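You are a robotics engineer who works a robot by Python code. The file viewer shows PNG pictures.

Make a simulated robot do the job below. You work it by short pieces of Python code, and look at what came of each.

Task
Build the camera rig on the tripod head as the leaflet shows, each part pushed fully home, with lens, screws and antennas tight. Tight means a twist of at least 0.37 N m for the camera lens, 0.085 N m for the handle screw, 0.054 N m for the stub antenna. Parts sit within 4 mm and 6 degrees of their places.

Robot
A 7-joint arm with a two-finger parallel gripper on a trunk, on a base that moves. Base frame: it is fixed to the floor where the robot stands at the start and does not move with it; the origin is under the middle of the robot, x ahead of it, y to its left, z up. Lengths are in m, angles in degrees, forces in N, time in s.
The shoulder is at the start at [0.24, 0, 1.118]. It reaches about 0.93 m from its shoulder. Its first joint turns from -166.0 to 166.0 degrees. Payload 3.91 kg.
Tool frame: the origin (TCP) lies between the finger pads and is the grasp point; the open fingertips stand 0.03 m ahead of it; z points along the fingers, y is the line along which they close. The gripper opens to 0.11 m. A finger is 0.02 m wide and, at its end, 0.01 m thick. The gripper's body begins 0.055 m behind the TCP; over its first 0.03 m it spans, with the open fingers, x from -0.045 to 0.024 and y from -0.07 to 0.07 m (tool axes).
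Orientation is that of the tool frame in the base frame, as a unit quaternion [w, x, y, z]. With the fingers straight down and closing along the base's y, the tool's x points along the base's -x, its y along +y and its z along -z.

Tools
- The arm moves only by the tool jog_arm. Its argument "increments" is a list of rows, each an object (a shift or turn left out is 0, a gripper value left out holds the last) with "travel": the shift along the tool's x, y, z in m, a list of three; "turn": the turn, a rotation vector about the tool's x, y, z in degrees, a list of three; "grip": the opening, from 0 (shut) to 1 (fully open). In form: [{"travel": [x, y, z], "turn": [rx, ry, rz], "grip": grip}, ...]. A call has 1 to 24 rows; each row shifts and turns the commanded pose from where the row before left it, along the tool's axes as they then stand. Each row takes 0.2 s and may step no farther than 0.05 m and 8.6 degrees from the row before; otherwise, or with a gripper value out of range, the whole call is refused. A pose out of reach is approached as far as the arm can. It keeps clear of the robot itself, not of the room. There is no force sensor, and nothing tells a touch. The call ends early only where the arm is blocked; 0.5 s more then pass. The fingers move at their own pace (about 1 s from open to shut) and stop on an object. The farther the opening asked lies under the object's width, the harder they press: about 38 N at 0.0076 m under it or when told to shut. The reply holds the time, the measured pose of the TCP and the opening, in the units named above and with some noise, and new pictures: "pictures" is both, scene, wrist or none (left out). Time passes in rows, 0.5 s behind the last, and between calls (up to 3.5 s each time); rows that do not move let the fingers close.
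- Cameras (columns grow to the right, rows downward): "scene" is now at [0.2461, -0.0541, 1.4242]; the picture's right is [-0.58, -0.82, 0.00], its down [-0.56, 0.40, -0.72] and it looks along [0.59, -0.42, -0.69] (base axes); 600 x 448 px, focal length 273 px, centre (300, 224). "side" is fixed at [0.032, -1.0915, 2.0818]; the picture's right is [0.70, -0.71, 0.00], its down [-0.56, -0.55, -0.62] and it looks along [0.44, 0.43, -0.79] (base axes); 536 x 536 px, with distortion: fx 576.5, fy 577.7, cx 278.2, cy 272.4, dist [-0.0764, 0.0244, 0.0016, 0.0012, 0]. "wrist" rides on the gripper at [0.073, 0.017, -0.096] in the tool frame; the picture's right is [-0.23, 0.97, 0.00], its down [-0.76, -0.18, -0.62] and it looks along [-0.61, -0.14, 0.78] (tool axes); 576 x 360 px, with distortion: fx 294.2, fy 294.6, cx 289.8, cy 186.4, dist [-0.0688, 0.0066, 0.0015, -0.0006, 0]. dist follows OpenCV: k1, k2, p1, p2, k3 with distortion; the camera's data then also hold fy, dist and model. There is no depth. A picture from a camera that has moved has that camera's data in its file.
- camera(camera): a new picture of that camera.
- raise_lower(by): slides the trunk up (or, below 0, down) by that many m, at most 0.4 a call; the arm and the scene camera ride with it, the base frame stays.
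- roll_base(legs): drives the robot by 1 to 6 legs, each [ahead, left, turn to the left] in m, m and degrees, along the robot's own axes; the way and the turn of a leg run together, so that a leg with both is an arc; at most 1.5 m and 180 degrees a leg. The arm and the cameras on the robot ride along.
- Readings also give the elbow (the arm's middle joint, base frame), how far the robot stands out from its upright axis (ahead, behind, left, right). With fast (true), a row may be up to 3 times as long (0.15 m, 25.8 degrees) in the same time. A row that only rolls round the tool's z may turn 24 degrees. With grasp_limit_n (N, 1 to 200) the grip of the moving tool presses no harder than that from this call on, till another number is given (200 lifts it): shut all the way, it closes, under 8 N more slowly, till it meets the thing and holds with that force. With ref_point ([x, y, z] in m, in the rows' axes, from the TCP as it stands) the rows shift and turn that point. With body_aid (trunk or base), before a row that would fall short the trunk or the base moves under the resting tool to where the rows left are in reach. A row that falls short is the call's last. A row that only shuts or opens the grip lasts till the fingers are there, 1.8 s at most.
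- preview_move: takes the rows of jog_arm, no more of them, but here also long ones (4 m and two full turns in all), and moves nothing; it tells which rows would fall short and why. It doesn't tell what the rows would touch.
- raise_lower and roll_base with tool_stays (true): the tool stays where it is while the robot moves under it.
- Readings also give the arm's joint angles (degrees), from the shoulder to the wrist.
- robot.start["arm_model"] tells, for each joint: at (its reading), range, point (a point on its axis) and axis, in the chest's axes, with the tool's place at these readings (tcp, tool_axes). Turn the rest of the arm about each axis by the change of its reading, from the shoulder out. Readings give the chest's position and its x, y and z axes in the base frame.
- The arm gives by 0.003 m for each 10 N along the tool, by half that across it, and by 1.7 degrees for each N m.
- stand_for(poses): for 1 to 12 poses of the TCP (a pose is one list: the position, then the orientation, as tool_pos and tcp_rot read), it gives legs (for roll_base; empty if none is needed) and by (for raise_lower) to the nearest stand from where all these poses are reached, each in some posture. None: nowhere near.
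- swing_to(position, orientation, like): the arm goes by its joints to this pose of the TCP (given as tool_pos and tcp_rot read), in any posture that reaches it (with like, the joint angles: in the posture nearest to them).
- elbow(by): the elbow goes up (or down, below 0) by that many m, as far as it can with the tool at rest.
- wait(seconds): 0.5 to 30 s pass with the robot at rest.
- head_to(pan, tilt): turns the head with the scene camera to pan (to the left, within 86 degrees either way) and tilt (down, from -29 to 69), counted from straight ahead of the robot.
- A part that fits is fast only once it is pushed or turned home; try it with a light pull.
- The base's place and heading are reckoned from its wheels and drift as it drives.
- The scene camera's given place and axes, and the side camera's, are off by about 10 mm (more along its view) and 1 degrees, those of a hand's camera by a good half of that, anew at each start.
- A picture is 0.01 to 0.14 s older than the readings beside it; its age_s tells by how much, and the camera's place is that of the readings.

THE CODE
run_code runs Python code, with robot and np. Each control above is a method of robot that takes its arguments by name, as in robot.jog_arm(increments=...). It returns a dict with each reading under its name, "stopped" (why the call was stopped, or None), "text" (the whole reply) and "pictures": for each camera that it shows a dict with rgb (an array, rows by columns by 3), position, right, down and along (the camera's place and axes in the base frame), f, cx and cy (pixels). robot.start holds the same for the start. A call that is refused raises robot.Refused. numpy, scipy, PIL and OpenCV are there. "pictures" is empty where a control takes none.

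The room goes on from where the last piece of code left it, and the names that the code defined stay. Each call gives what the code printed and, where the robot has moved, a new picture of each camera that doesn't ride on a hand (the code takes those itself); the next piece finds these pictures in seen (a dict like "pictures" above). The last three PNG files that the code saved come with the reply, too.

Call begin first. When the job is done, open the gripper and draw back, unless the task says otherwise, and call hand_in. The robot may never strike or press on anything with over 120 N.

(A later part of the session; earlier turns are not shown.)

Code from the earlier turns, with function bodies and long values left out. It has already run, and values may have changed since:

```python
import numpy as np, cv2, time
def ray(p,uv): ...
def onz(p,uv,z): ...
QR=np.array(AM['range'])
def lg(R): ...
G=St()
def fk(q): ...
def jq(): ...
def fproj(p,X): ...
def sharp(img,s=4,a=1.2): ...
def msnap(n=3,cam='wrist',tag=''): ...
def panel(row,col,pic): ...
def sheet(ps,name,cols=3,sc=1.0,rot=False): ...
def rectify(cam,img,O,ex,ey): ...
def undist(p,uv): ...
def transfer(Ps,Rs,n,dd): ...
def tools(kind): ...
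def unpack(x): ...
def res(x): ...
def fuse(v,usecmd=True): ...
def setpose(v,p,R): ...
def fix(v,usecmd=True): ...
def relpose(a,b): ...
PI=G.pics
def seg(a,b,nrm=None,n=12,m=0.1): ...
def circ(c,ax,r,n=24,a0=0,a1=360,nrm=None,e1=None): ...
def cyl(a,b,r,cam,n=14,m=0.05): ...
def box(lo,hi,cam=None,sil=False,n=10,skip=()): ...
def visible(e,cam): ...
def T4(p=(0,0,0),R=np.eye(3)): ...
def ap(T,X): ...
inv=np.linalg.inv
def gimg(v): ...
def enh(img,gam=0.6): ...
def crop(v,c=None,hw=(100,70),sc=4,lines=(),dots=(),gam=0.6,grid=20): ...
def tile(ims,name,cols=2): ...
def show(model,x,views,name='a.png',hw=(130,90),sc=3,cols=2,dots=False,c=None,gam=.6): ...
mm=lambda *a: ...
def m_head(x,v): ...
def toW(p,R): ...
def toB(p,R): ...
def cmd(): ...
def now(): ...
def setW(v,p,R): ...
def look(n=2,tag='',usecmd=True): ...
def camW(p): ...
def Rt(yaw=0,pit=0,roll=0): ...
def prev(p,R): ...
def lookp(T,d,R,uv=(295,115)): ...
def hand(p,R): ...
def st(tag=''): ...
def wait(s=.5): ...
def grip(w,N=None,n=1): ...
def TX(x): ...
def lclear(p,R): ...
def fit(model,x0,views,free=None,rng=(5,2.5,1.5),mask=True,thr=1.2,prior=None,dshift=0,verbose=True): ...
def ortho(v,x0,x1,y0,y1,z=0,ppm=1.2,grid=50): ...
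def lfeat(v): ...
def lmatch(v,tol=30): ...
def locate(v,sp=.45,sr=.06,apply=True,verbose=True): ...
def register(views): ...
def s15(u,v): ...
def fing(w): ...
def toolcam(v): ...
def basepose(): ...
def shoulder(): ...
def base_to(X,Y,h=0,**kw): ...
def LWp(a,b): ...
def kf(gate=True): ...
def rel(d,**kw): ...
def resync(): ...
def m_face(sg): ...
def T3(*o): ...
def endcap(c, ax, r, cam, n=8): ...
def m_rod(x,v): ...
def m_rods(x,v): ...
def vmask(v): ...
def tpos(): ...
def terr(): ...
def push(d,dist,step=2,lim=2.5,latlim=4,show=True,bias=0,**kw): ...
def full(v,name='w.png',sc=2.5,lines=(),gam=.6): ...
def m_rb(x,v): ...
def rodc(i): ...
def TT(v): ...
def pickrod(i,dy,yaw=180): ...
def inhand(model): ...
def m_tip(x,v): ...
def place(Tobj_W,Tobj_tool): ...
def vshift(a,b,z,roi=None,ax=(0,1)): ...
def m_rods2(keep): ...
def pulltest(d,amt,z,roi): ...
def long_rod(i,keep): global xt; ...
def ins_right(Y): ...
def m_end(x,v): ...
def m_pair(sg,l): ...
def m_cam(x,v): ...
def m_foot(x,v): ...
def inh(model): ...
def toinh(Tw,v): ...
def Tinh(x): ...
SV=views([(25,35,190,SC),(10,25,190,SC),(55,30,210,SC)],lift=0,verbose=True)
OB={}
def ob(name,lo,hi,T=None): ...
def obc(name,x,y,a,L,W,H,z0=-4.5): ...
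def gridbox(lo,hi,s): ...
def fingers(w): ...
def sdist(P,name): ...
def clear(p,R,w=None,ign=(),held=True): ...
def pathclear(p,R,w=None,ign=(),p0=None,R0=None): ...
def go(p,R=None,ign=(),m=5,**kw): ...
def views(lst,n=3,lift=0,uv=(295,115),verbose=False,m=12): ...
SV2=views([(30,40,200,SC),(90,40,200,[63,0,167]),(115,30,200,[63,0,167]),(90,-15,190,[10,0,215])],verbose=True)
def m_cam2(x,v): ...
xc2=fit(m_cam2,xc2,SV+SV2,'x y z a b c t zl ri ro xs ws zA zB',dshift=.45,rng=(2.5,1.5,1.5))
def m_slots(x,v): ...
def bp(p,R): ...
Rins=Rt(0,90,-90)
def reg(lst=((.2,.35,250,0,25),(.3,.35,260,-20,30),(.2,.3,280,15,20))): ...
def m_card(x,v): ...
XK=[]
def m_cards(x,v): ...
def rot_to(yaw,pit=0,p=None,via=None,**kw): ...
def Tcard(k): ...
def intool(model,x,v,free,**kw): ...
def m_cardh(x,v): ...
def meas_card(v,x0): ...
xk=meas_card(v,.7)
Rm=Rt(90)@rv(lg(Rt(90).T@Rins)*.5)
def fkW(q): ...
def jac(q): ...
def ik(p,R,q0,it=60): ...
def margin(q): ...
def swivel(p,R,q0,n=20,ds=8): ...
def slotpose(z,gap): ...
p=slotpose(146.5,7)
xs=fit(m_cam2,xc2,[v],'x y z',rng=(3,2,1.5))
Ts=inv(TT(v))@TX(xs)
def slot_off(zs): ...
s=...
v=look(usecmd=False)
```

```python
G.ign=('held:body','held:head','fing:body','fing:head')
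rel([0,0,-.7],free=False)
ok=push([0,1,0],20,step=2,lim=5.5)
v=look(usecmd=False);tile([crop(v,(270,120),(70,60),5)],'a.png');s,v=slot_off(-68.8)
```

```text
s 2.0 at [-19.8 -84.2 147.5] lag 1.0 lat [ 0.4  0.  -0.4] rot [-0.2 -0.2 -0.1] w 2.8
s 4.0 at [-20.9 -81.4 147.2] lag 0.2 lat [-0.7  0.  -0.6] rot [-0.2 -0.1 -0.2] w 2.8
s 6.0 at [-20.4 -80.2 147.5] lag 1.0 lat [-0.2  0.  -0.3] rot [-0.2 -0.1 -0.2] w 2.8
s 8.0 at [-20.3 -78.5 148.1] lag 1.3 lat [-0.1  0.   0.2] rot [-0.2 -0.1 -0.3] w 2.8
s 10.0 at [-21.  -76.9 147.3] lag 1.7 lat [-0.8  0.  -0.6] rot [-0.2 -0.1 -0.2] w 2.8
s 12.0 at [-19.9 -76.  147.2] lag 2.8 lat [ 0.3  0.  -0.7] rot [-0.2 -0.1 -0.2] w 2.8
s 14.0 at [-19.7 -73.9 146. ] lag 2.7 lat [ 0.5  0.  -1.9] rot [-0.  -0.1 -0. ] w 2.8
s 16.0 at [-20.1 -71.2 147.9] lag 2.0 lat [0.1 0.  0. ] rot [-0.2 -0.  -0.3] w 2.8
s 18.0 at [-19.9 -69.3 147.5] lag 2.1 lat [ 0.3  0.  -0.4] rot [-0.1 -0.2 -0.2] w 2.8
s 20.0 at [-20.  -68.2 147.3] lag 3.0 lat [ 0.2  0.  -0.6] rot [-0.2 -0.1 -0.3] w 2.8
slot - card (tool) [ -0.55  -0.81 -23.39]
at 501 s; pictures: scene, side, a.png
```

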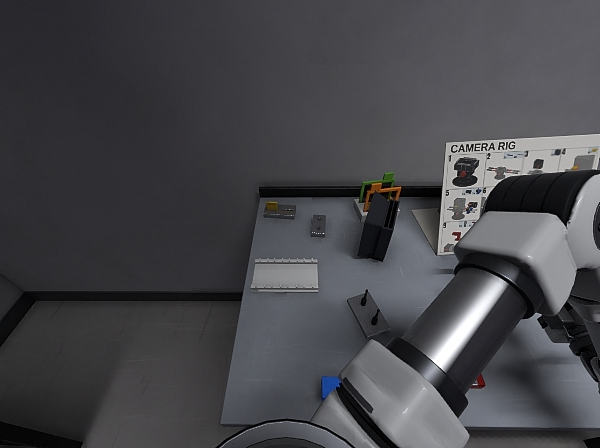

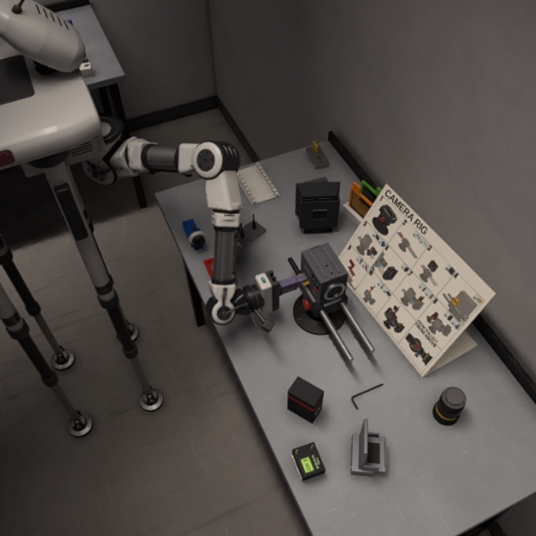

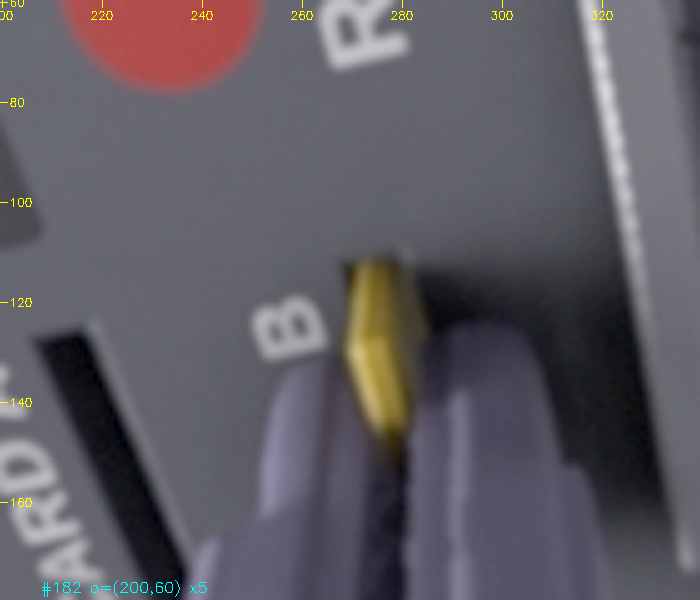

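```python
def seat_card(zs):
    rel([0,-2,0],free=False);grip(14,n=2);G.held=None;rel([0,-22,0],step=8,free=False);grip(0,n=2);rel([0,0,4.5])
    v0=look(3)
    ok=push([0,1,0],24,step=2,lim=6.5)
    rel([0,-28,0],step=6,free=False);return v0
v0=seat_card(-68.8);grip(60,n=2);v=look(3)
tile([crop(a,(270,120),(70,60),5) for a in(v0,v)],'a.png')
```

```text
s 2.0 at [-20.9 -87.9 152.2] lag 0.7 lat [-0.7  0.  -0.2] rot [-0.1 -0.1 -0.1] w 0.0
s 4.0 at [-20.8 -85.1 152.7] lag -0.1 lat [-0.6  0.   0.4] rot [-0.  -0.1 -0.2] w 0.0
s 6.0 at [-20.  -84.1 151.9] lag 0.9 lat [ 0.2  0.  -0.5] rot [-0.1 -0.1 -0.1] w 0.0
s 8.0 at [-19.9 -83.9 152. ] lag 2.7 lat [ 0.3  0.  -0.4] rot [-0.1 -0.1 -0.1] w 0.0
s 10.0 at [-21.1 -81.9 152.5] lag 2.7 lat [-0.9  0.   0.1] rot [-0.2 -0.1 -0.1] w 0.0
s 12.0 at [-20.8 -82.4 151.7] lag 5.2 lat [-0.6  0.  -0.7] rot [-0.2 -0.1 -0. ] w 0.0
s 14.0 at [-20.9 -82.2 152. ] lag 7.0 lat [-0.7  0.  -0.4] rot [-0.2 -0.1 -0. ] w 0.0
at 510 s; pictures: scene, side, a.png
```

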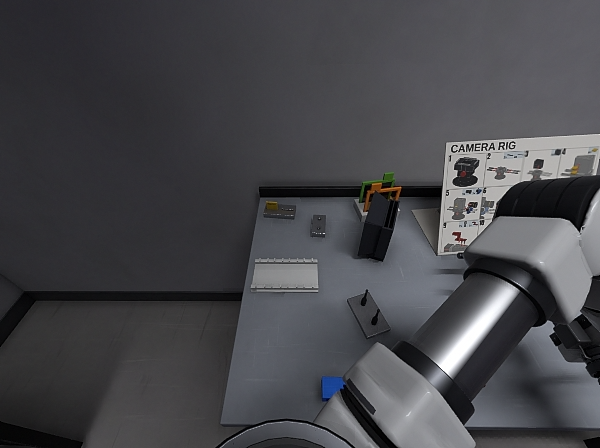

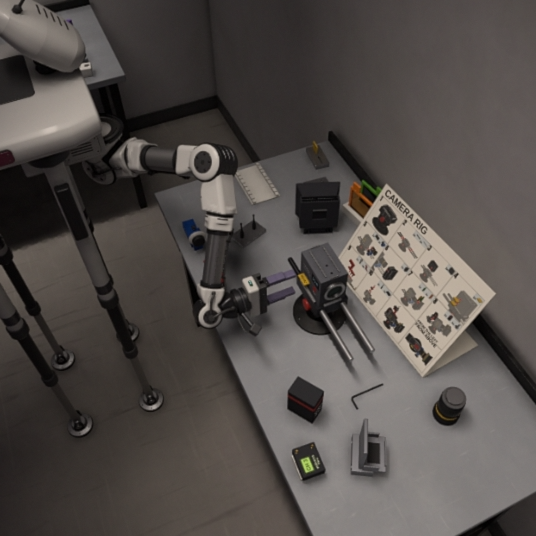

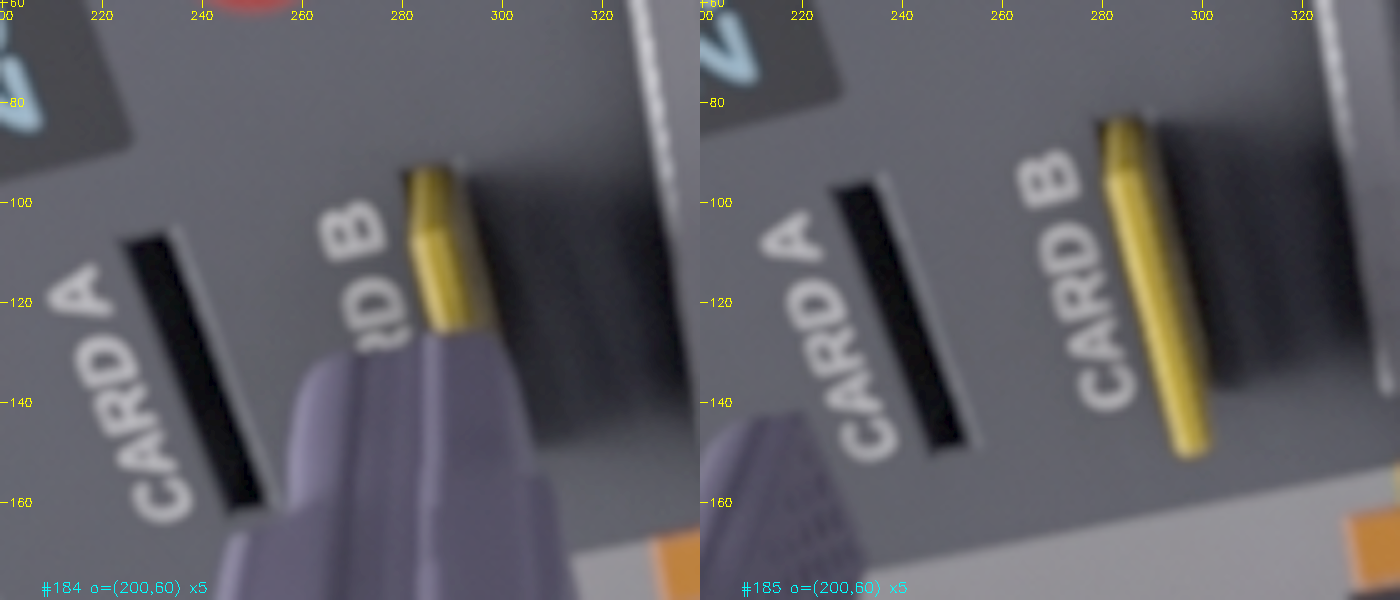

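```python
def test_card(z):
    go([G.p[0],-100,z],grip=16/110);go([G.p[0],-72,z],step=6,m=2);grip(0,n=2);st()
    pulltest([0,1,0],3.5,0,None) if False else None
    v0=look(usecmd=False);p0=G.p.copy();rel([0,-3.5,0],free=False);v1=look(usecmd=False)
    for a in(v0,v1):
        xs=fit(m_cam2,xc2,[a],'x y z',rng=(3,2,1.5),verbose=False);print(a['tp'].round(1),(inv(TT(a))@TX(xs))[:3,3].round(2))
    go(p0+[0,3,0],free=False);go(p0,free=False);grip(16,n=2);rel([0,-30,0],step=8,free=False)
test_card(147.6)
G.ign=();ob('cardB',[-38,-53,144],[-1,-38,149])
go([-20,-125,180]);go([-120,-140,230],Rm);go([-300,-80,280],Rt(90,0));go([-450,0,230],Rt(180,0))
k=XK[1];Rg=Rt(270-6.2);pg=np.array([k['x'],k['y'],59.])
go([-560,200,150],Rt(240,0),grip=24/110);go(pg+[0,0,60],Rg);go(pg+[0,0,20]);go(pg,step=5,m=3)
v=look(3);xx,T=intool(m_card,dict(k,l=24,z=42),v,'x y',rng=(4,2));print(T[:3,3]);show(m_card,xx,[v],hw=(70,60),sc=4)
```

```text
t 513.7 p [-20.1 -70.9 146.7] err [ 0.1  0.9 -0.8] [-0.1 -0.1  0. ] w 2.7 q [ 44.1 112.  139.3  98.9 131.7 110.2 -53.5]
[-20.1 -71.4 146.4] [ 21.54 -68.97  72.73]
[-20.2 -71.9 146.4] [ 21.55 -68.95  73.11]
fit n [31] med 0.24 x=-598.10(0.12) y=287.63(0.08)
[-0.3239 -0.9824 16.32  ]
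at 532 s; pictures: scene, side, a.png
```

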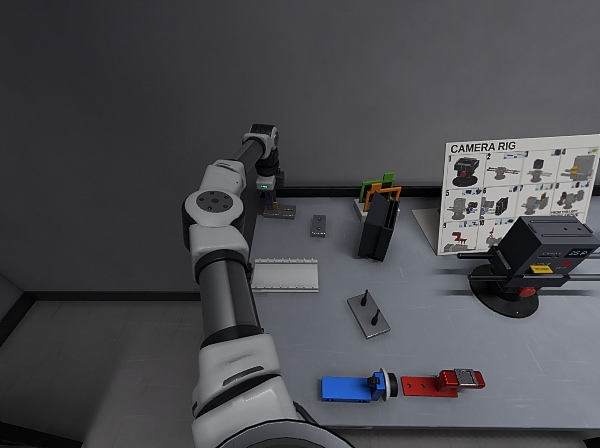

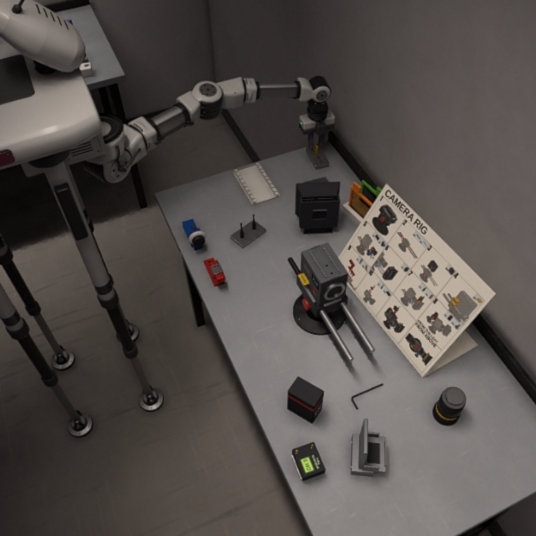

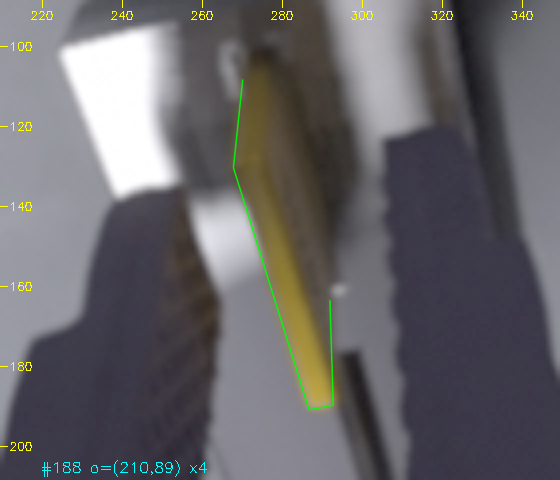

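```python
rel(Rg@np.array([0,-1.2,0]),m=2);pg=G.p.copy();v=look(3);xx,T=intool(m_card,dict(k,l=24,z=42),v,'x y',rng=(4,2));print(T[:3,3])
grip(0,N=200,n=2);st();del OB['card1']
go(pg+[0,0,8],step=4,free=False);go(pg+[0,0,25],step=6,free=False);go(pg+[0,0,70])
go([-520,120,160],Rt(264,0));v=look(3);xk=meas_card(v,T[0,3])
G.held=gridbox([-18,-2,16],[19,2,55],6)
go([-450,0,230],Rt(180,0));go([-300,-80,280],Rt(90,0));go([-120,-140,230],Rm);go([-20,-125,180],Rins)
p=slotpose(179.5,7);go(p+[0,-8,0]);go(p,step=4,m=2);st();s,v=slot_off(-36.9)
tile([crop(v,(270,120),(70,60),5)],'b.png')
```

```text
fit n [32] med 0.26 x=-598.06(0.13) y=287.50(0.08)
[-0.5396 -0.2945 16.2599]
 t 533.5 p [-598.9  288.    57.1] err [-0.4  1.  -1.9] [ 0.1 -0.1 -0.1] w 3.0 q [-26.8  91.9 104.4  39.6  77.4  82.2 -95.2]
corner [17.4604  0.2603 58.1658]
fit n [23] med 0.09 y=0.43(0.07) z=57.97(0.40) t=3.21(0.15)
 t 550.7 p [-19.2 -99.8 180.4] err [-0.2  0.4  0.4] [-0.1 -0.1 -0.2] w 3.0 q [ 45.  115.7 136.5 102.  128.5 112.6 -52.4]
slot - card (tool) [1.74 1.46 0.87]
at 551 s; pictures: scene, side, a.png, b.png
```

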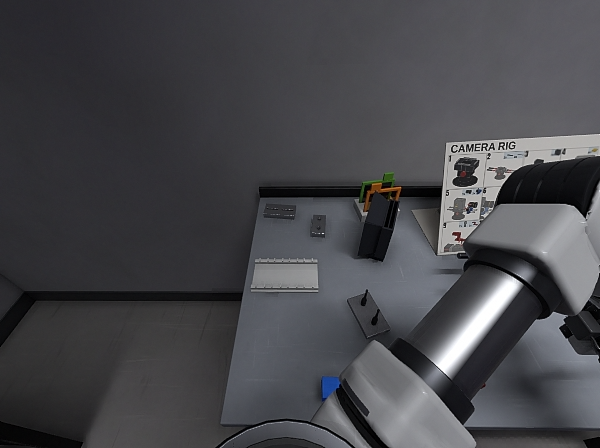

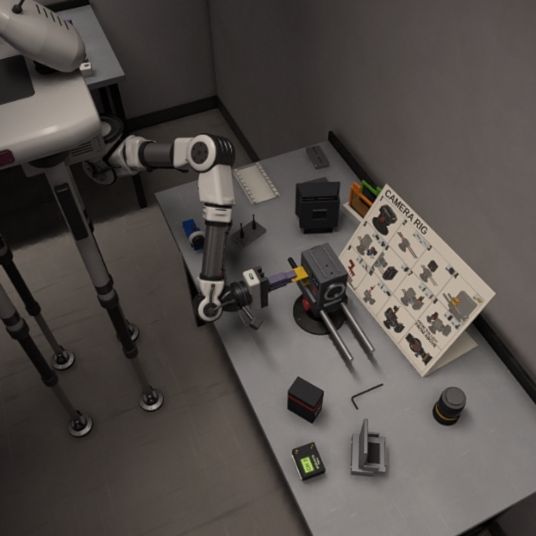

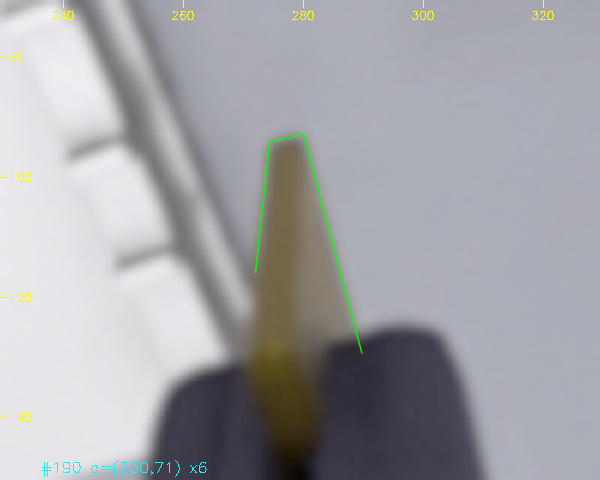

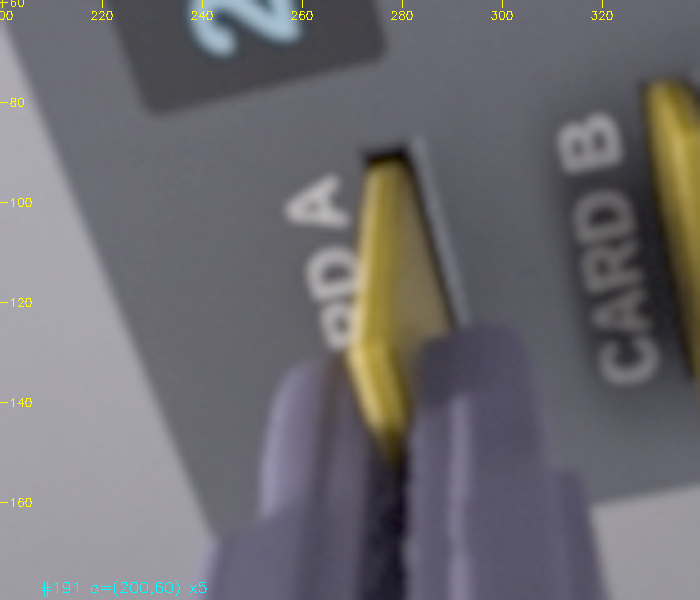

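```python
def m_front(x,v):
    def ef(cam):
        y=-x['W']/2;h=x['L']/2
        E=[seg([-h,y,0],[h,y,0],n=16),seg([-h,y,0],[-h,y,-90],n=14),seg([h,y,0],[h,y,-90],n=10),circ([x['bx'],y,x['bz']],[0,1,0],x['br'],24)]
        a,b,c,d=x['d0'],x['d1'],x['d2'],x['d3']
        return E+[seg([a,y,c],[b,y,c],n=8),seg([a,y,d],[b,y,d],n=8),seg([a,y,c],[a,y,d],n=6),seg([b,y,c],[b,y,d],n=6)]
    return TX(x),ef
def onplane(v,uv,ax,val):
    o,d=ray(v,uv);return o+d*(val-o[ax])/d[ax]
print([onplane(PI[179],uv,1,-37) for uv in[(239,40),(141,22),(191,8),(219,83),(175,95)]])
xf=dict(xc2,bx=29,bz=-61,br=9.3,d0=7.5,d1=50,d2=-15,d3=-43)
P_=[onplane(PI[179],uv,1,-36.8)-[-.2,0,215.8] for uv in[(239,40),(141,22),(219,83)]];xf.update(bx=P_[0][0],bz=P_[0][2],d1=P_[1][0],d2=P_[1][2],d0=P_[2][0],d3=P_[2][2])
xf=fit(m_front,xf,SV+[SV2[0],PI[179],PI[185]],'bx bz br d0 d1 d2 d3',dshift=1.0)
def slot_off(zs):
    v=look(2,usecmd=False);xs=fit(m_front,xf,[v],'x y z',rng=(4,2,1.5),verbose=False);s=ap(inv(TT(v))@TX(xs),[-19.9,-37.7,zs])-[.1,.5,56.5];print('slot - card (tool)',s.round(2));show(m_front,xs,[v],hw=(150,100),sc=3);return s,v
for i,zs in((180,-68.8),(182,-68.8)):
    a=PI[i];xs=fit(m_front,xf,[a],'x y z',rng=(4,2,1.5));print(ap(inv(TT(a))@TX(xs),[-19.9,-37.7,zs])-[.1,.5,56.5])
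s,v=slot_off(-36.9)
```

```text
[array([ 26.5108, -37.    , 157.8663]), array([ 47.2197, -37.    , 203.0121]), array([ 46.4242, -37.    , 175.8652]), array([  7.8533, -37.    , 176.0533]), array([  7.5984, -37.    , 203.2424])]
fit n [92, 87, 87, 88, 73, 78] med 0.17 bx=26.92(0.07) bz=-57.69(0.08) br=8.39(0.03) d0=8.16(0.08) d1=47.66(0.10) d2=-11.68(0.08) d3=-39.77(0.08)
 shifts [[-0.2, 0.2, -0.5], [1.1, 0.2, -0.1], [0.4, 0.5, 0.5], [0.0, -0.2, 1.0], [0.8, -0.9, -0.2], [0.2, -1.1, -0.9]]
fit n [73] med 0.19 x=-0.38(0.07) y=0.98(0.28) z=216.52(0.11)
[0.9248 0.2222 3.754 ]
fit n [73] med 0.24 x=0.36(0.07) y=0.95(0.22) z=216.28(0.10)
[ -0.1371  -0.6999 -24.7461]
slot - card (tool) [-0.47 -0.28  6.59]
at 551 s; pictures: a.png
```

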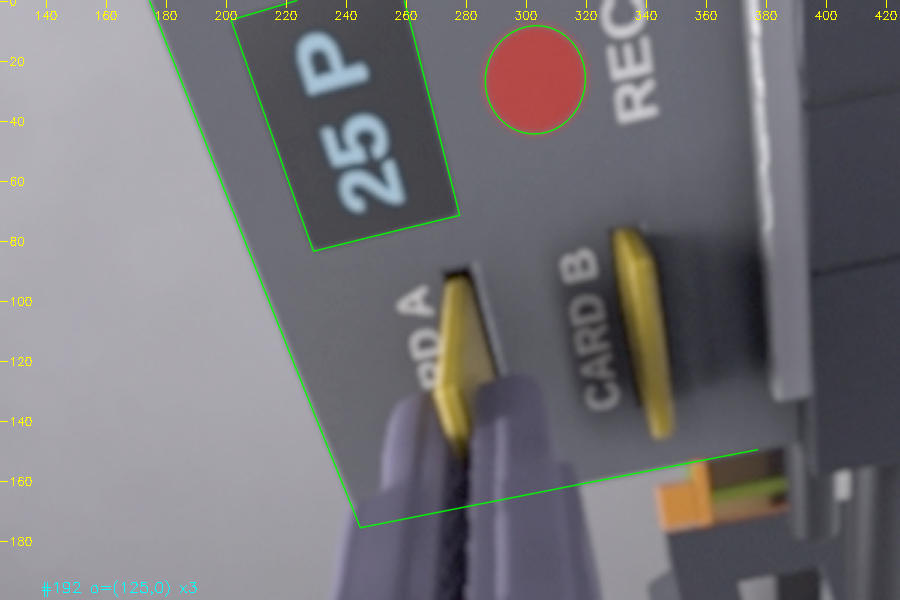

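```python
G.ign=('held:body','held:head','fing:body','fing:head','cardB')
rel([0,0,-.3],m=1)
ok=push([0,1,0],14,step=2,lim=3.5)
if ok: ok=push([0,1,0],19,step=2.5,lim=5.5)
s,v=slot_off(-36.9)
```

```text
s 2.0 at [-20.2 -97.8 178.7] lag -0.4 lat [-1.2  0.  -1. ] rot [-0.1 -0.1 -0.2] w 3.0
s 4.0 at [-20.1 -95.6 179.9] lag -0.6 lat [-1.2  0.   0.3] rot [-0.1 -0.1 -0.2] w 3.0
s 6.0 at [-20.1 -94.3 179.2] lag 0.1 lat [-1.1  0.  -0.4] rot [-0.1 -0.1 -0.2] w 3.0
s 8.0 at [-20.6 -92.2 180.2] lag -0.0 lat [-1.6  0.   0.6] rot [-0.1 -0.  -0.1] w 3.0
s 10.0 at [-20.5 -89.6 180.8] lag -0.6 lat [-1.5  0.   1.2] rot [-0.1 -0.1 -0.2] w 3.0
s 12.0 at [-19.3 -88.3 180.7] lag 0.1 lat [-0.4  0.   1.1] rot [-0.3 -0.1 -0.1] w 3.0
s 14.0 at [-19.7 -86.2 179.5] lag 0.0 lat [-0.7  0.  -0.2] rot [-0.2 -0.1 -0.1] w 3.0
s 2.5 at [-19.7 -84.5 179.4] lag 0.8 lat [-0.8  0.  -0.2] rot [-0.2 -0.1 -0. ] w 3.0
s 5.0 at [-20.1 -82.7 179.9] lag 1.5 lat [-1.1  0.   0.3] rot [-0.1 -0.1 -0.1] w 3.0
s 7.5 at [-19.4 -79.3 179.5] lag 0.6 lat [-0.5  0.  -0.1] rot [-0.2 -0.1  0.1] w 3.0
s 10.0 at [-18.8 -77.2 179.4] lag 1.0 lat [ 0.1  0.  -0.3] rot [-0.2 -0.1  0.1] w 3.0
s 12.5 at [-20.8 -76.1 179.3] lag 2.4 lat [-1.8  0.  -0.3] rot [-0.1 -0.1 -0.1] w 3.0
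s 15.0 at [-19.5 -73.5 178.7] lag 2.3 lat [-0.5  0.  -0.9] rot [-0.1 -0.1  0. ] w 3.0
s 17.5 at [-20.3 -71.8 178.7] lag 3.1 lat [-1.3  0.  -1. ] rot [-0.1 -0.1 -0.1] w 3.0
s 19.0 at [-20.  -70.  179.6] lag 2.8 lat [-1.  0.  0.] rot [-0.1 -0.1 -0.1] w 3.0
slot - card (tool) [ -0.11  -0.48 -23.46]
at 559 s; pictures: scene, side, a.png
```

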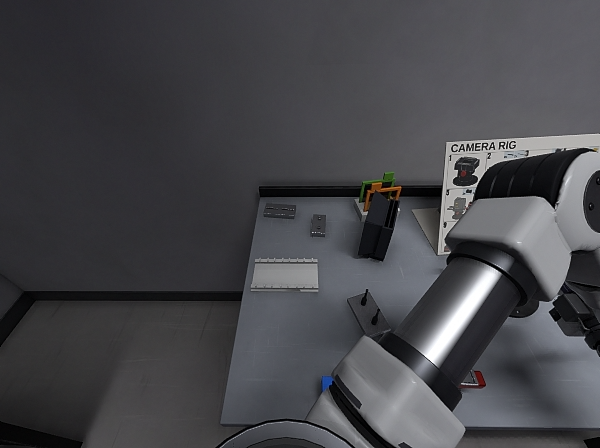

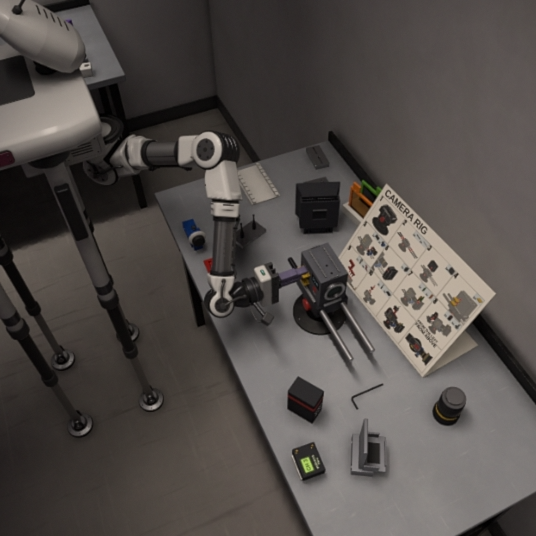

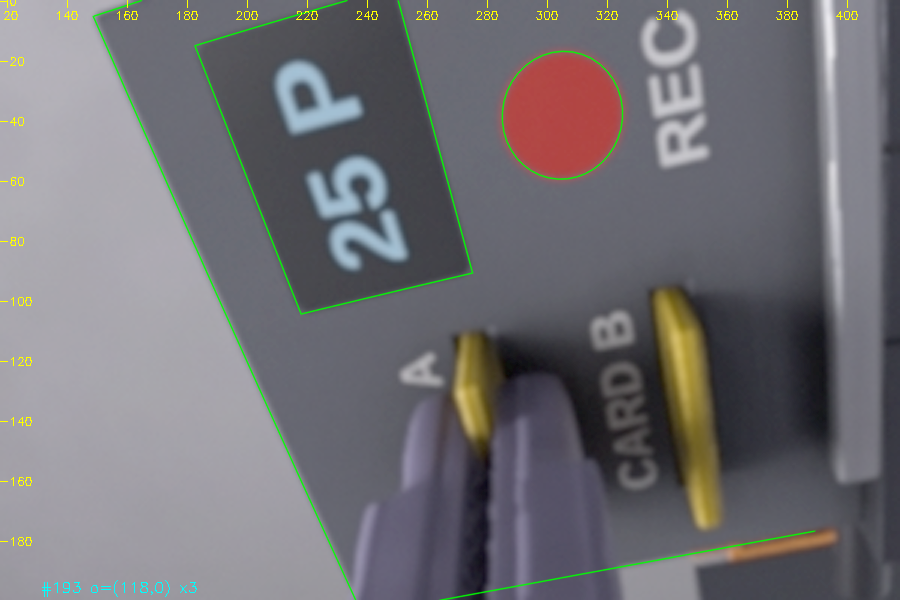

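```python
v0=seat_card(-36.9)
def test_card(z):
    go([G.p[0],-100,z],grip=16/110);go([G.p[0],-72,z],step=6,m=2);grip(0,n=2);st()
    v0=look(usecmd=False);p0=G.p.copy();rel([0,-3.5,0],free=False);v1=look(usecmd=False)
    for a in(v0,v1):
        xs=fit(m_front,xf,[a],'x y z',rng=(4,2,1.5),verbose=False);print(a['tp'].round(1),(inv(TT(a))@TX(xs))[:3,3].round(2))
    go(p0+[0,3,0],free=False);go(p0,free=False);grip(16,n=2);rel([0,-30,0],step=8,free=False)
test_card(179.5)
G.ign=();ob('cardA',[-38,-53,176],[-1,-38,181]);go([-20,-112,165],grip=70/110);v=look(3);tile([crop(v,(270,120),(90,70),5)],'a.png')
```

```text
s 2.0 at [-19.5 -89.1 184.2] lag -0.1 lat [-0.6  0.   0.1] rot [-0.3 -0.1 -0.1] w 0.3
s 4.0 at [-19.7 -88.1 184.9] lag 0.9 lat [-0.7  0.   0.8] rot [-0.2 -0.  -0.2] w 0.3
s 6.0 at [-19.6 -86.4 184.8] lag 1.2 lat [-0.6  0.   0.7] rot [-0.2 -0.1 -0.2] w 0.3
s 8.0 at [-19.6 -86.2 184.8] lag 3.0 lat [-0.6  0.   0.7] rot [-0.2 -0.1 -0.2] w 0.3
s 10.0 at [-18.1 -84.2 184.7] lag 3.0 lat [0.8 0.  0.6] rot [-0.2  0.  -0.2] w 0.3
s 12.0 at [-18.6 -82.9 184.6] lag 3.7 lat [0.4 0.  0.4] rot [-0.3 -0.1 -0.3] w 0.3
s 14.0 at [-18.5 -82.7 184.3] lag 5.5 lat [0.5 0.  0.2] rot [-0.3 -0.1 -0.2] w 0.3
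s 16.0 at [-18.4 -82.4 184.4] lag 7.2 lat [0.5 0.  0.3] rot [-0.4 -0.  -0.2] w 0.3
 t 570.3 p [-19.6 -71.2 177.9] err [-0.6  0.7 -1.4] [-0.3 -0.1 -0.3] w 3.1 q [ 41.3 114.6 135.1 100.8 132.5 111.1 -49.8]
[-20.2 -72.  178.4] [ 20.3  -37.35  72.76]
[-20.1 -72.1 178.4] [ 20.36 -37.25  72.86]
at 575 s; pictures: scene, side, a.png
```

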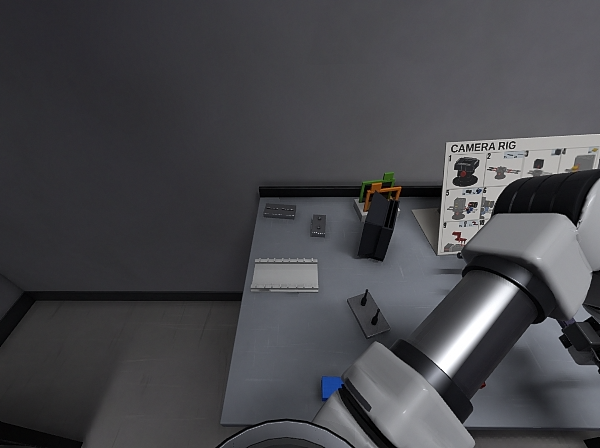

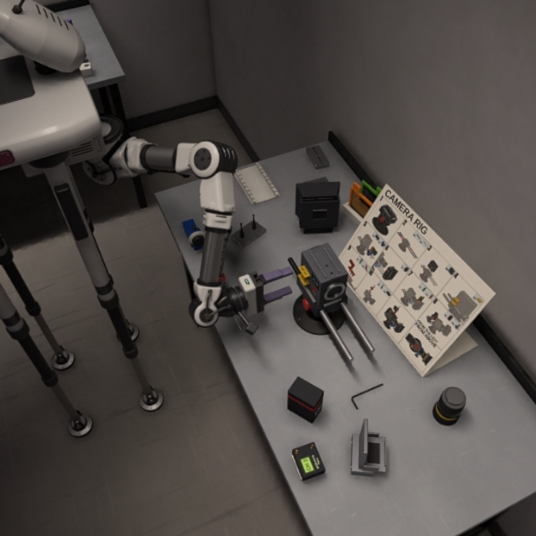

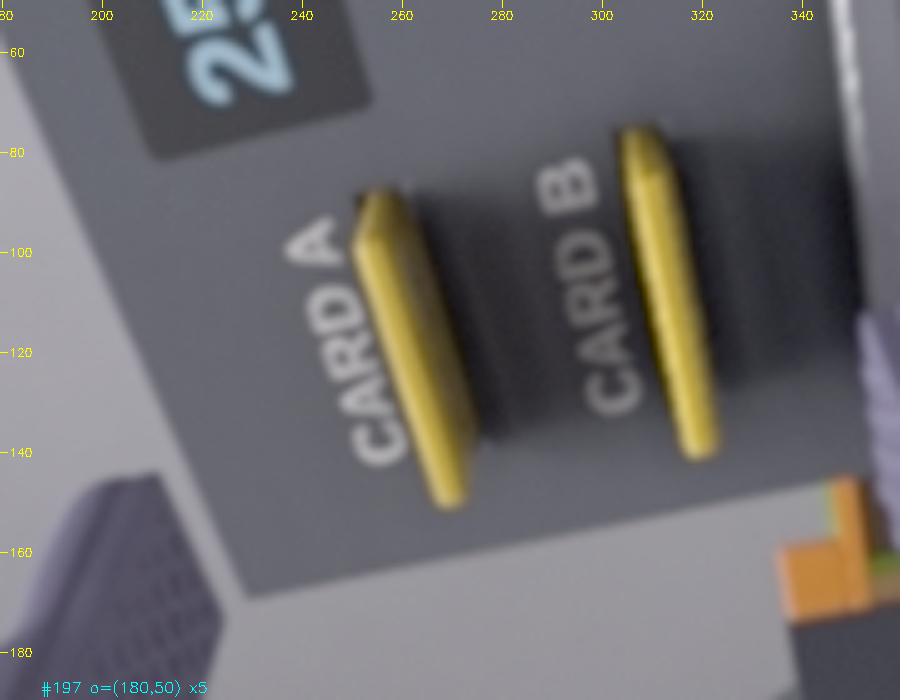

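```python
go([-20,-135,185]);go([-120,-140,240],Rm,grip=1);go([-250,-40,290],Rt(70,0))
MC=np.array([-312,135,110.])
MV=views([(70,15,260,MC+[10,0,-20]),(70,-15,230,MC+[0,0,30]),(-15+10,15,270,MC+[0,0,-20]),(160,-20,250,MC+[0,0,20]),(240,15,260,MC+[-10,0,-20])],verbose=True,m=20)
tile([crop(v,(295,115),(130,115),2.3,gam=.5) for v in MV],'a.png',3)
```

```text
d=260 t 582.1 p [-237.3  113.8  211.3] err [ 1.4  1.4 -1.6] [ 0.2 -0.1  0.1] w 110.2 q [ -7.6 105.7  92.2  78.5  83.9 102.5  40.6]
d=230 t 584.1 p [-320.2  141.3  250.1] err [-1.2  1.  -0.5] [ 0.1 -0.4  0.1] w 110.2 q [-26.6  98.2  77.1  79.4  71.6  95.1  53.8]
d=270 t 587.7 p [-319.6   62.   219.8] err [-0.6  0.1 -0.9] [ 0.3 -0.2 -0.2] w 110.2 q [-33.3 100.8  79.2 110.8  90.6  91.6 107.1]
d=250 t 594.9 p [-318.8  120.3  259.2] err [-0.2  0.4 -0.2] [-0.1 -0.   0. ] w 110.2 q [-32.4 100.8  75.9 101.1  91.8  88.7 -49.8]
d=260 t 598.9 p [-381.6  167.1  212.4] err [-1.2 -1.2 -0.7] [-0.1  0.2  0.1] w 110.2 q [ -29.5   94.8   78.9   74.4   73.7   97.8 -107.9]
at 599 s; pictures: scene, side, a.png
```

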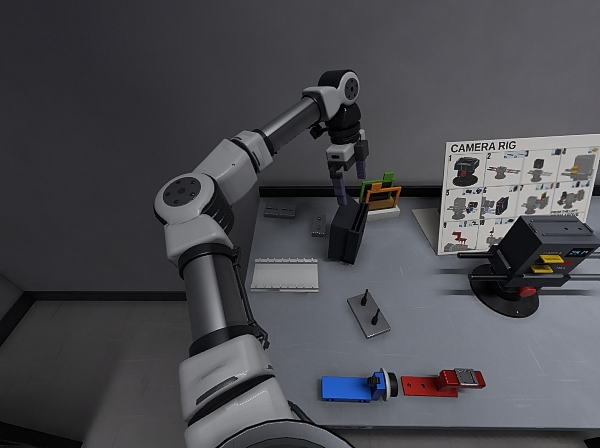

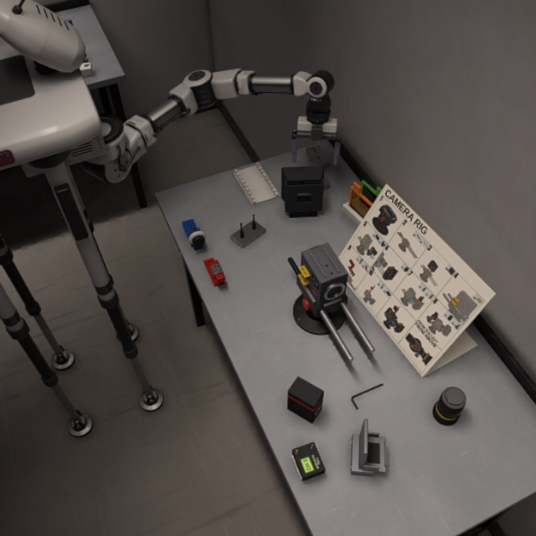

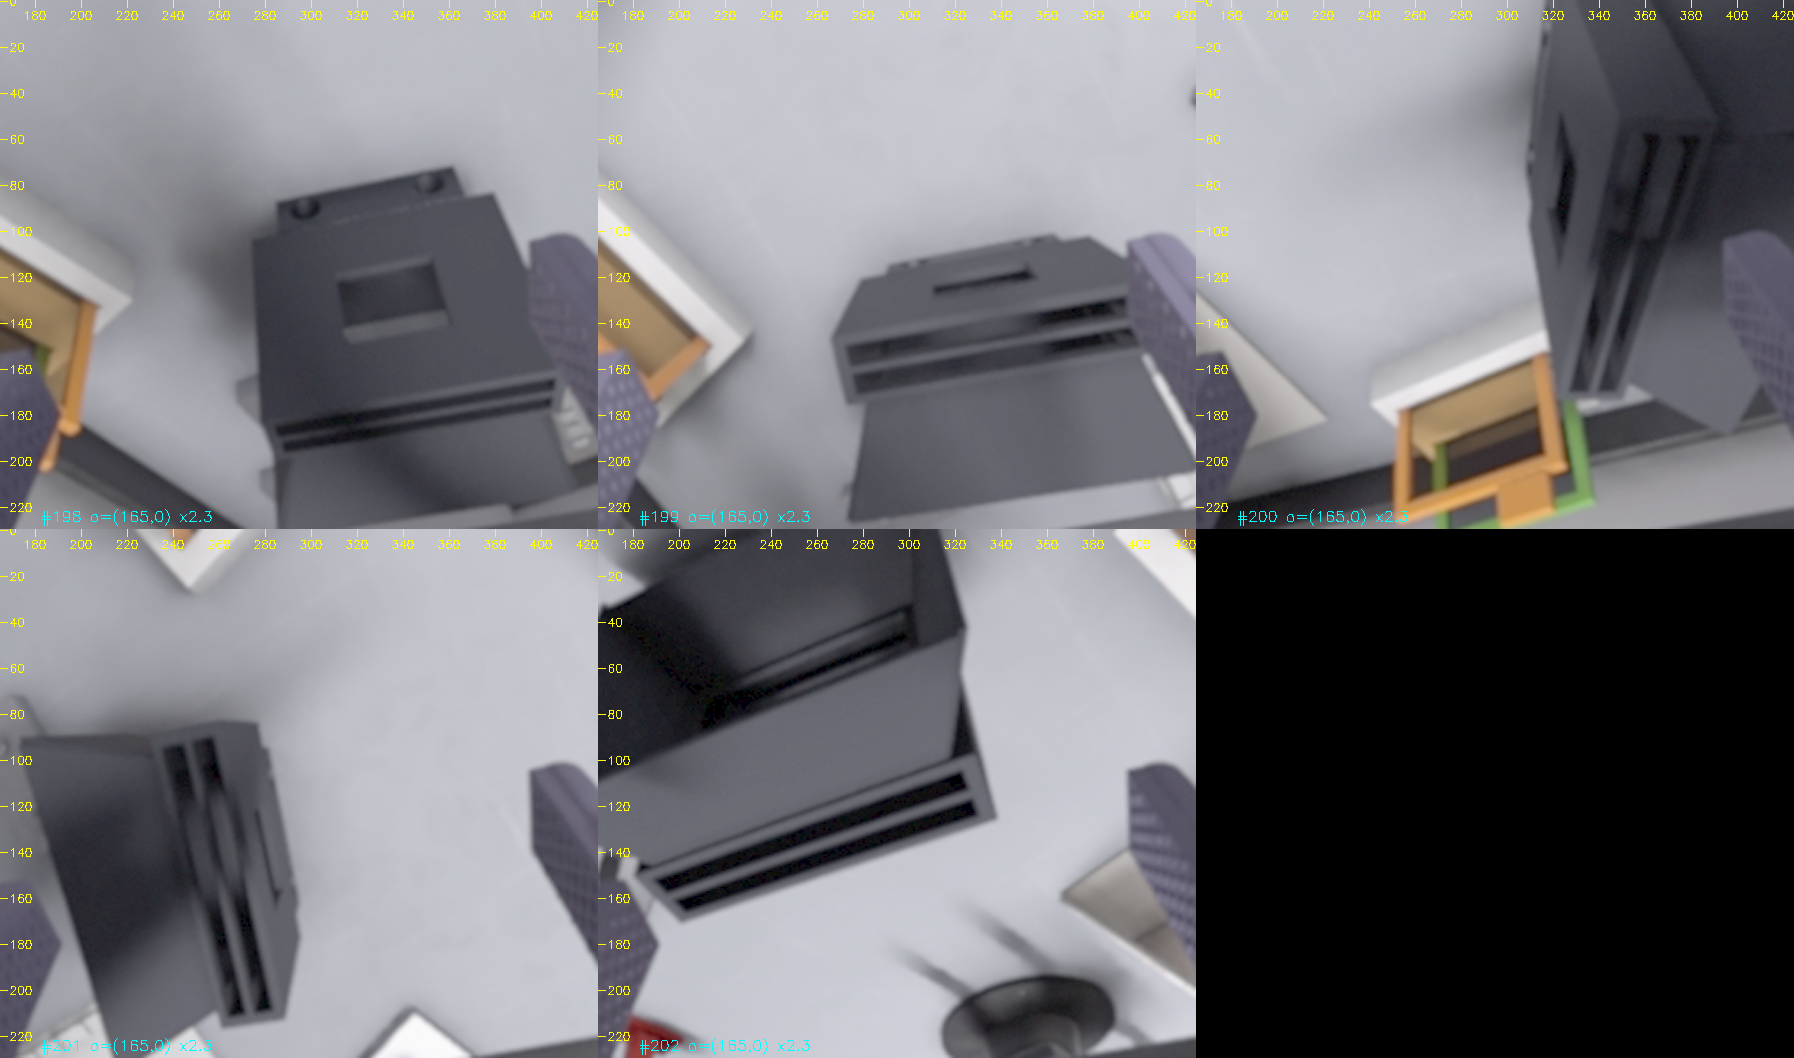

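```python
print('top rear corners',T3(199,267,146,200,332,172,201,278,84,202,338,125),T3(200,348,56,201,288,212,202,201,170),sep='\n')
print('198 check',fproj(PI[198],T3(199,267,146,200,332,172,201,278,84,202,338,125)[0]))
print('old place',T3(164,400,0,165,347,118) if 0 else '', [onz(PI[i],uv,10).round(0) for i,uv in[(163,(390,87)),(163,(422,67)),(165,(335,128))]],'new holes',[onz(PI[198],uv,10).round(0) for uv in[(297,90),(351,79)]])
L=G.last
for l in G.log:
    if 574<l['t']<583:
        G.last=l;q=jq();p,R,pts,_=fkW(q);print(l['t'],l['stopped'],now()[0].round(0),'elbow',pts[3].round(0),'wrist',pts[5].round(0),clear(*now()))
G.last=L
```

```text
top rear corners
(array([-321.9113,  168.9067,  132.1114]), array([ 1.4332, 10.2243, 11.9283,  2.0802]))
(array([-364.3413,   66.3299,  133.9227]), array([1.4566, 0.3736, 1.5351]))
198 check [[279.4871 180.8738]]
old place  [array([-251.,  155.,   10.]), array([-271.,  100.,   10.]), array([-268.,   97.,   10.])] new holes [array([-330.,  145.,   10.]), array([-352.,   89.,   10.])]
574.8 None [ -18. -110.  166.] elbow [-243. -182.  416.] wrist [ -18. -316.  166.] [(np.float64(29.7), 'fing', 'cardB'), (np.float64(33.5), 'fing', 'cardA'), (np.float64(34.8), 'fing', 'head')]
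575.7 None [ -17. -134.  187.] elbow [-238. -201.  438.] wrist [ -18. -340.  186.] [(np.float64(51.3), 'fing', 'cardB'), (np.float64(56.7), 'fing', 'cardA'), (np.float64(62.4), 'fing', 'head')]
577.7 None [-119. -140.  239.] elbow [-419.  -91.  457.] wrist [-123. -285.  385.] [(np.float64(78.7), 'fing', 'body'), (np.float64(107.4), 'fing', 'cardA'), (np.float64(148.1), 'palm', 'body')]
579.9 None [-250.  -39.  290.] elbow [-599.  -72.  401.] wrist [-252.  -38.  495.] []
581.6 None [-237.  114.  211.] elbow [-515.  -58.  395.] wrist [-188.   95.  411.] [(np.float64(43.9), 'fing', 'matte'), (np.float64(68.7), 'fing', 'leaflet'), (np.float64(80.6), 'palm', 'leaflet')]
582.1 None [-237.  114.  211.] elbow [-516.  -58.  395.] wrist [-188.   95.  411.] [(np.float64(44.0), 'fing', 'matte'), (np.float64(69.1), 'fing', 'leaflet'), (np.float64(81.3), 'palm', 'leaflet')]
at 599 s; pictures: none, as the robot has not moved
```

```python
A=T3(199,267,146,201,278,84,202,338,125);B=T3(200,348,56,201,288,212,202,201,170);C=T3(199,273,175,201,230,89,202,330,97);D=T3(200,392,53,201,262,215,202,181,148)
print(A,B,C,D,'holes',T3(198,297,90,199,298,114),T3(198,351,79,199,353,103.5),'hood',T3(199,274,226,201,174,91,202,322,45),sep='\n')
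c0=(A[0]+B[0])/2;d=A[0]-B[0]
def m_mb(x,v):
    def ef(cam):
        W=x['W']/2;t=x['t'];H=x['H']
        E=[seg([0,-W,H],[0,W,H],[np.array([0,0,1.]),np.array([-1.,0,0])],16)]
        for s in(1,-1):
            n=np.array([0,s,0.]);E+=[seg([0,s*W,H],[t,s*W,H],[np.array([0,0,1.]),n],5),seg([0,s*W,H],[0,s*W,x['z0']],[np.array([-1.,0,0]),n],10)]
            if cam[0]<-60: E+=[circ([x['xb'],s*30,0],[1,0,0],x['r'],16),seg([x['xb'],s*x['Wb']/2,-x['hb']],[x['xb'],s*x['Wb']/2,8],n=4)]
        if cam[0]<-60: E+=[seg([x['xb'],-x['Wb']/2,-x['hb']],[x['xb'],x['Wb']/2,-x['hb']])]
        if x.get('slots',1) and cam[2]-H>0.7*abs(cam[0]):
            for c in(x['s1'],x['s2']):
                for s in(1,-1): E+=[seg([c+s*x['ts']/2,-x['ws']/2,H],[c+s*x['ts']/2,x['ws']/2,H],n=12),seg([c-x['ts']/2,s*x['ws']/2,H],[c+x['ts']/2,s*x['ws']/2,H],n=2,m=.35)]
        return E
    return TX(x),ef
xm=dict(x=c0[0],y=c0[1],z=10,a=np.degrees(np.arctan2(d[1],d[0]))+90,H=c0[2]-10,W=np.linalg.norm(d),t=27,z0=15,xb=0,r=7.8,Wb=86,hb=14,s1=7.5,s2=19,ts=7.5,ws=101);print(xm)
xm=fit(m_mb,xm,MV,dshift=.45,rng=(4,2.5,1.5),free='x y z a H W t xb r Wb hb s1 s2 ts ws');show(m_mb,xm,MV,hw=(100,100),sc=3,cols=3,gam=.5)
```

```text
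(array([-317.6627,  167.9263,  127.3998]), array([6.4178, 7.2641, 1.4438]))
(array([-364.3413,   66.3299,  133.9227]), array([1.4566, 0.3736, 1.5351]))
(array([-346.3879,  181.2044,  131.8658]), array([0.6329, 0.474 , 0.2825]))
(array([-388.916 ,   75.0475,  131.2705]), array([0.8573, 1.3457, 0.777 ]))
holes
(array([-329.9224,  147.7366,    8.919 ]), array([2.3076, 2.3076]))
(array([-353.0841,   88.9478,    8.2395]), array([0.4866, 0.4866]))
hood
(array([-383.142 ,  202.8428,  144.3918]), array([0.1142, 1.0236, 0.9149]))
{'x': np.float64(-341.0019703191957), 'y': np.float64(117.12810081634852), 'z': 10, 'a': np.float64(155.3235079960058), 'H': np.float64(120.6612309236194), 'W': np.float64(111.99675795815804), 't': 27, 'z0': 15, 'xb': 0, 'r': 7.8, 'Wb': 86, 'hb': 14, 's1': 7.5, 's2': 19, 'ts': 7.5, 'ws': 101}
fit n [101, 77, 56, 86, 82] med 0.21 x=-343.47(0.30) y=117.53(0.35) z=-3.37(3.83) a=158.43(0.08) H=135.20(3.72) W=115.68(0.34) t=32.79(87.29) xb=6.42(2.69) r=10.30(0.37) Wb=92.10(1.26) hb=9.35(0.52) s1=7.38(0.13) s2=18.49(0.13) ts=7.86(0.09) ws=106.40(0.32)
 shifts [[0.1, -0.1, 1.2], [-0.0, -0.2, -0.5], [-2.2, 0.4, 0.1], [0.2, -0.6, 0.1], [0.1, 0.5, -0.3]]
at 599 s; pictures: a.png
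```

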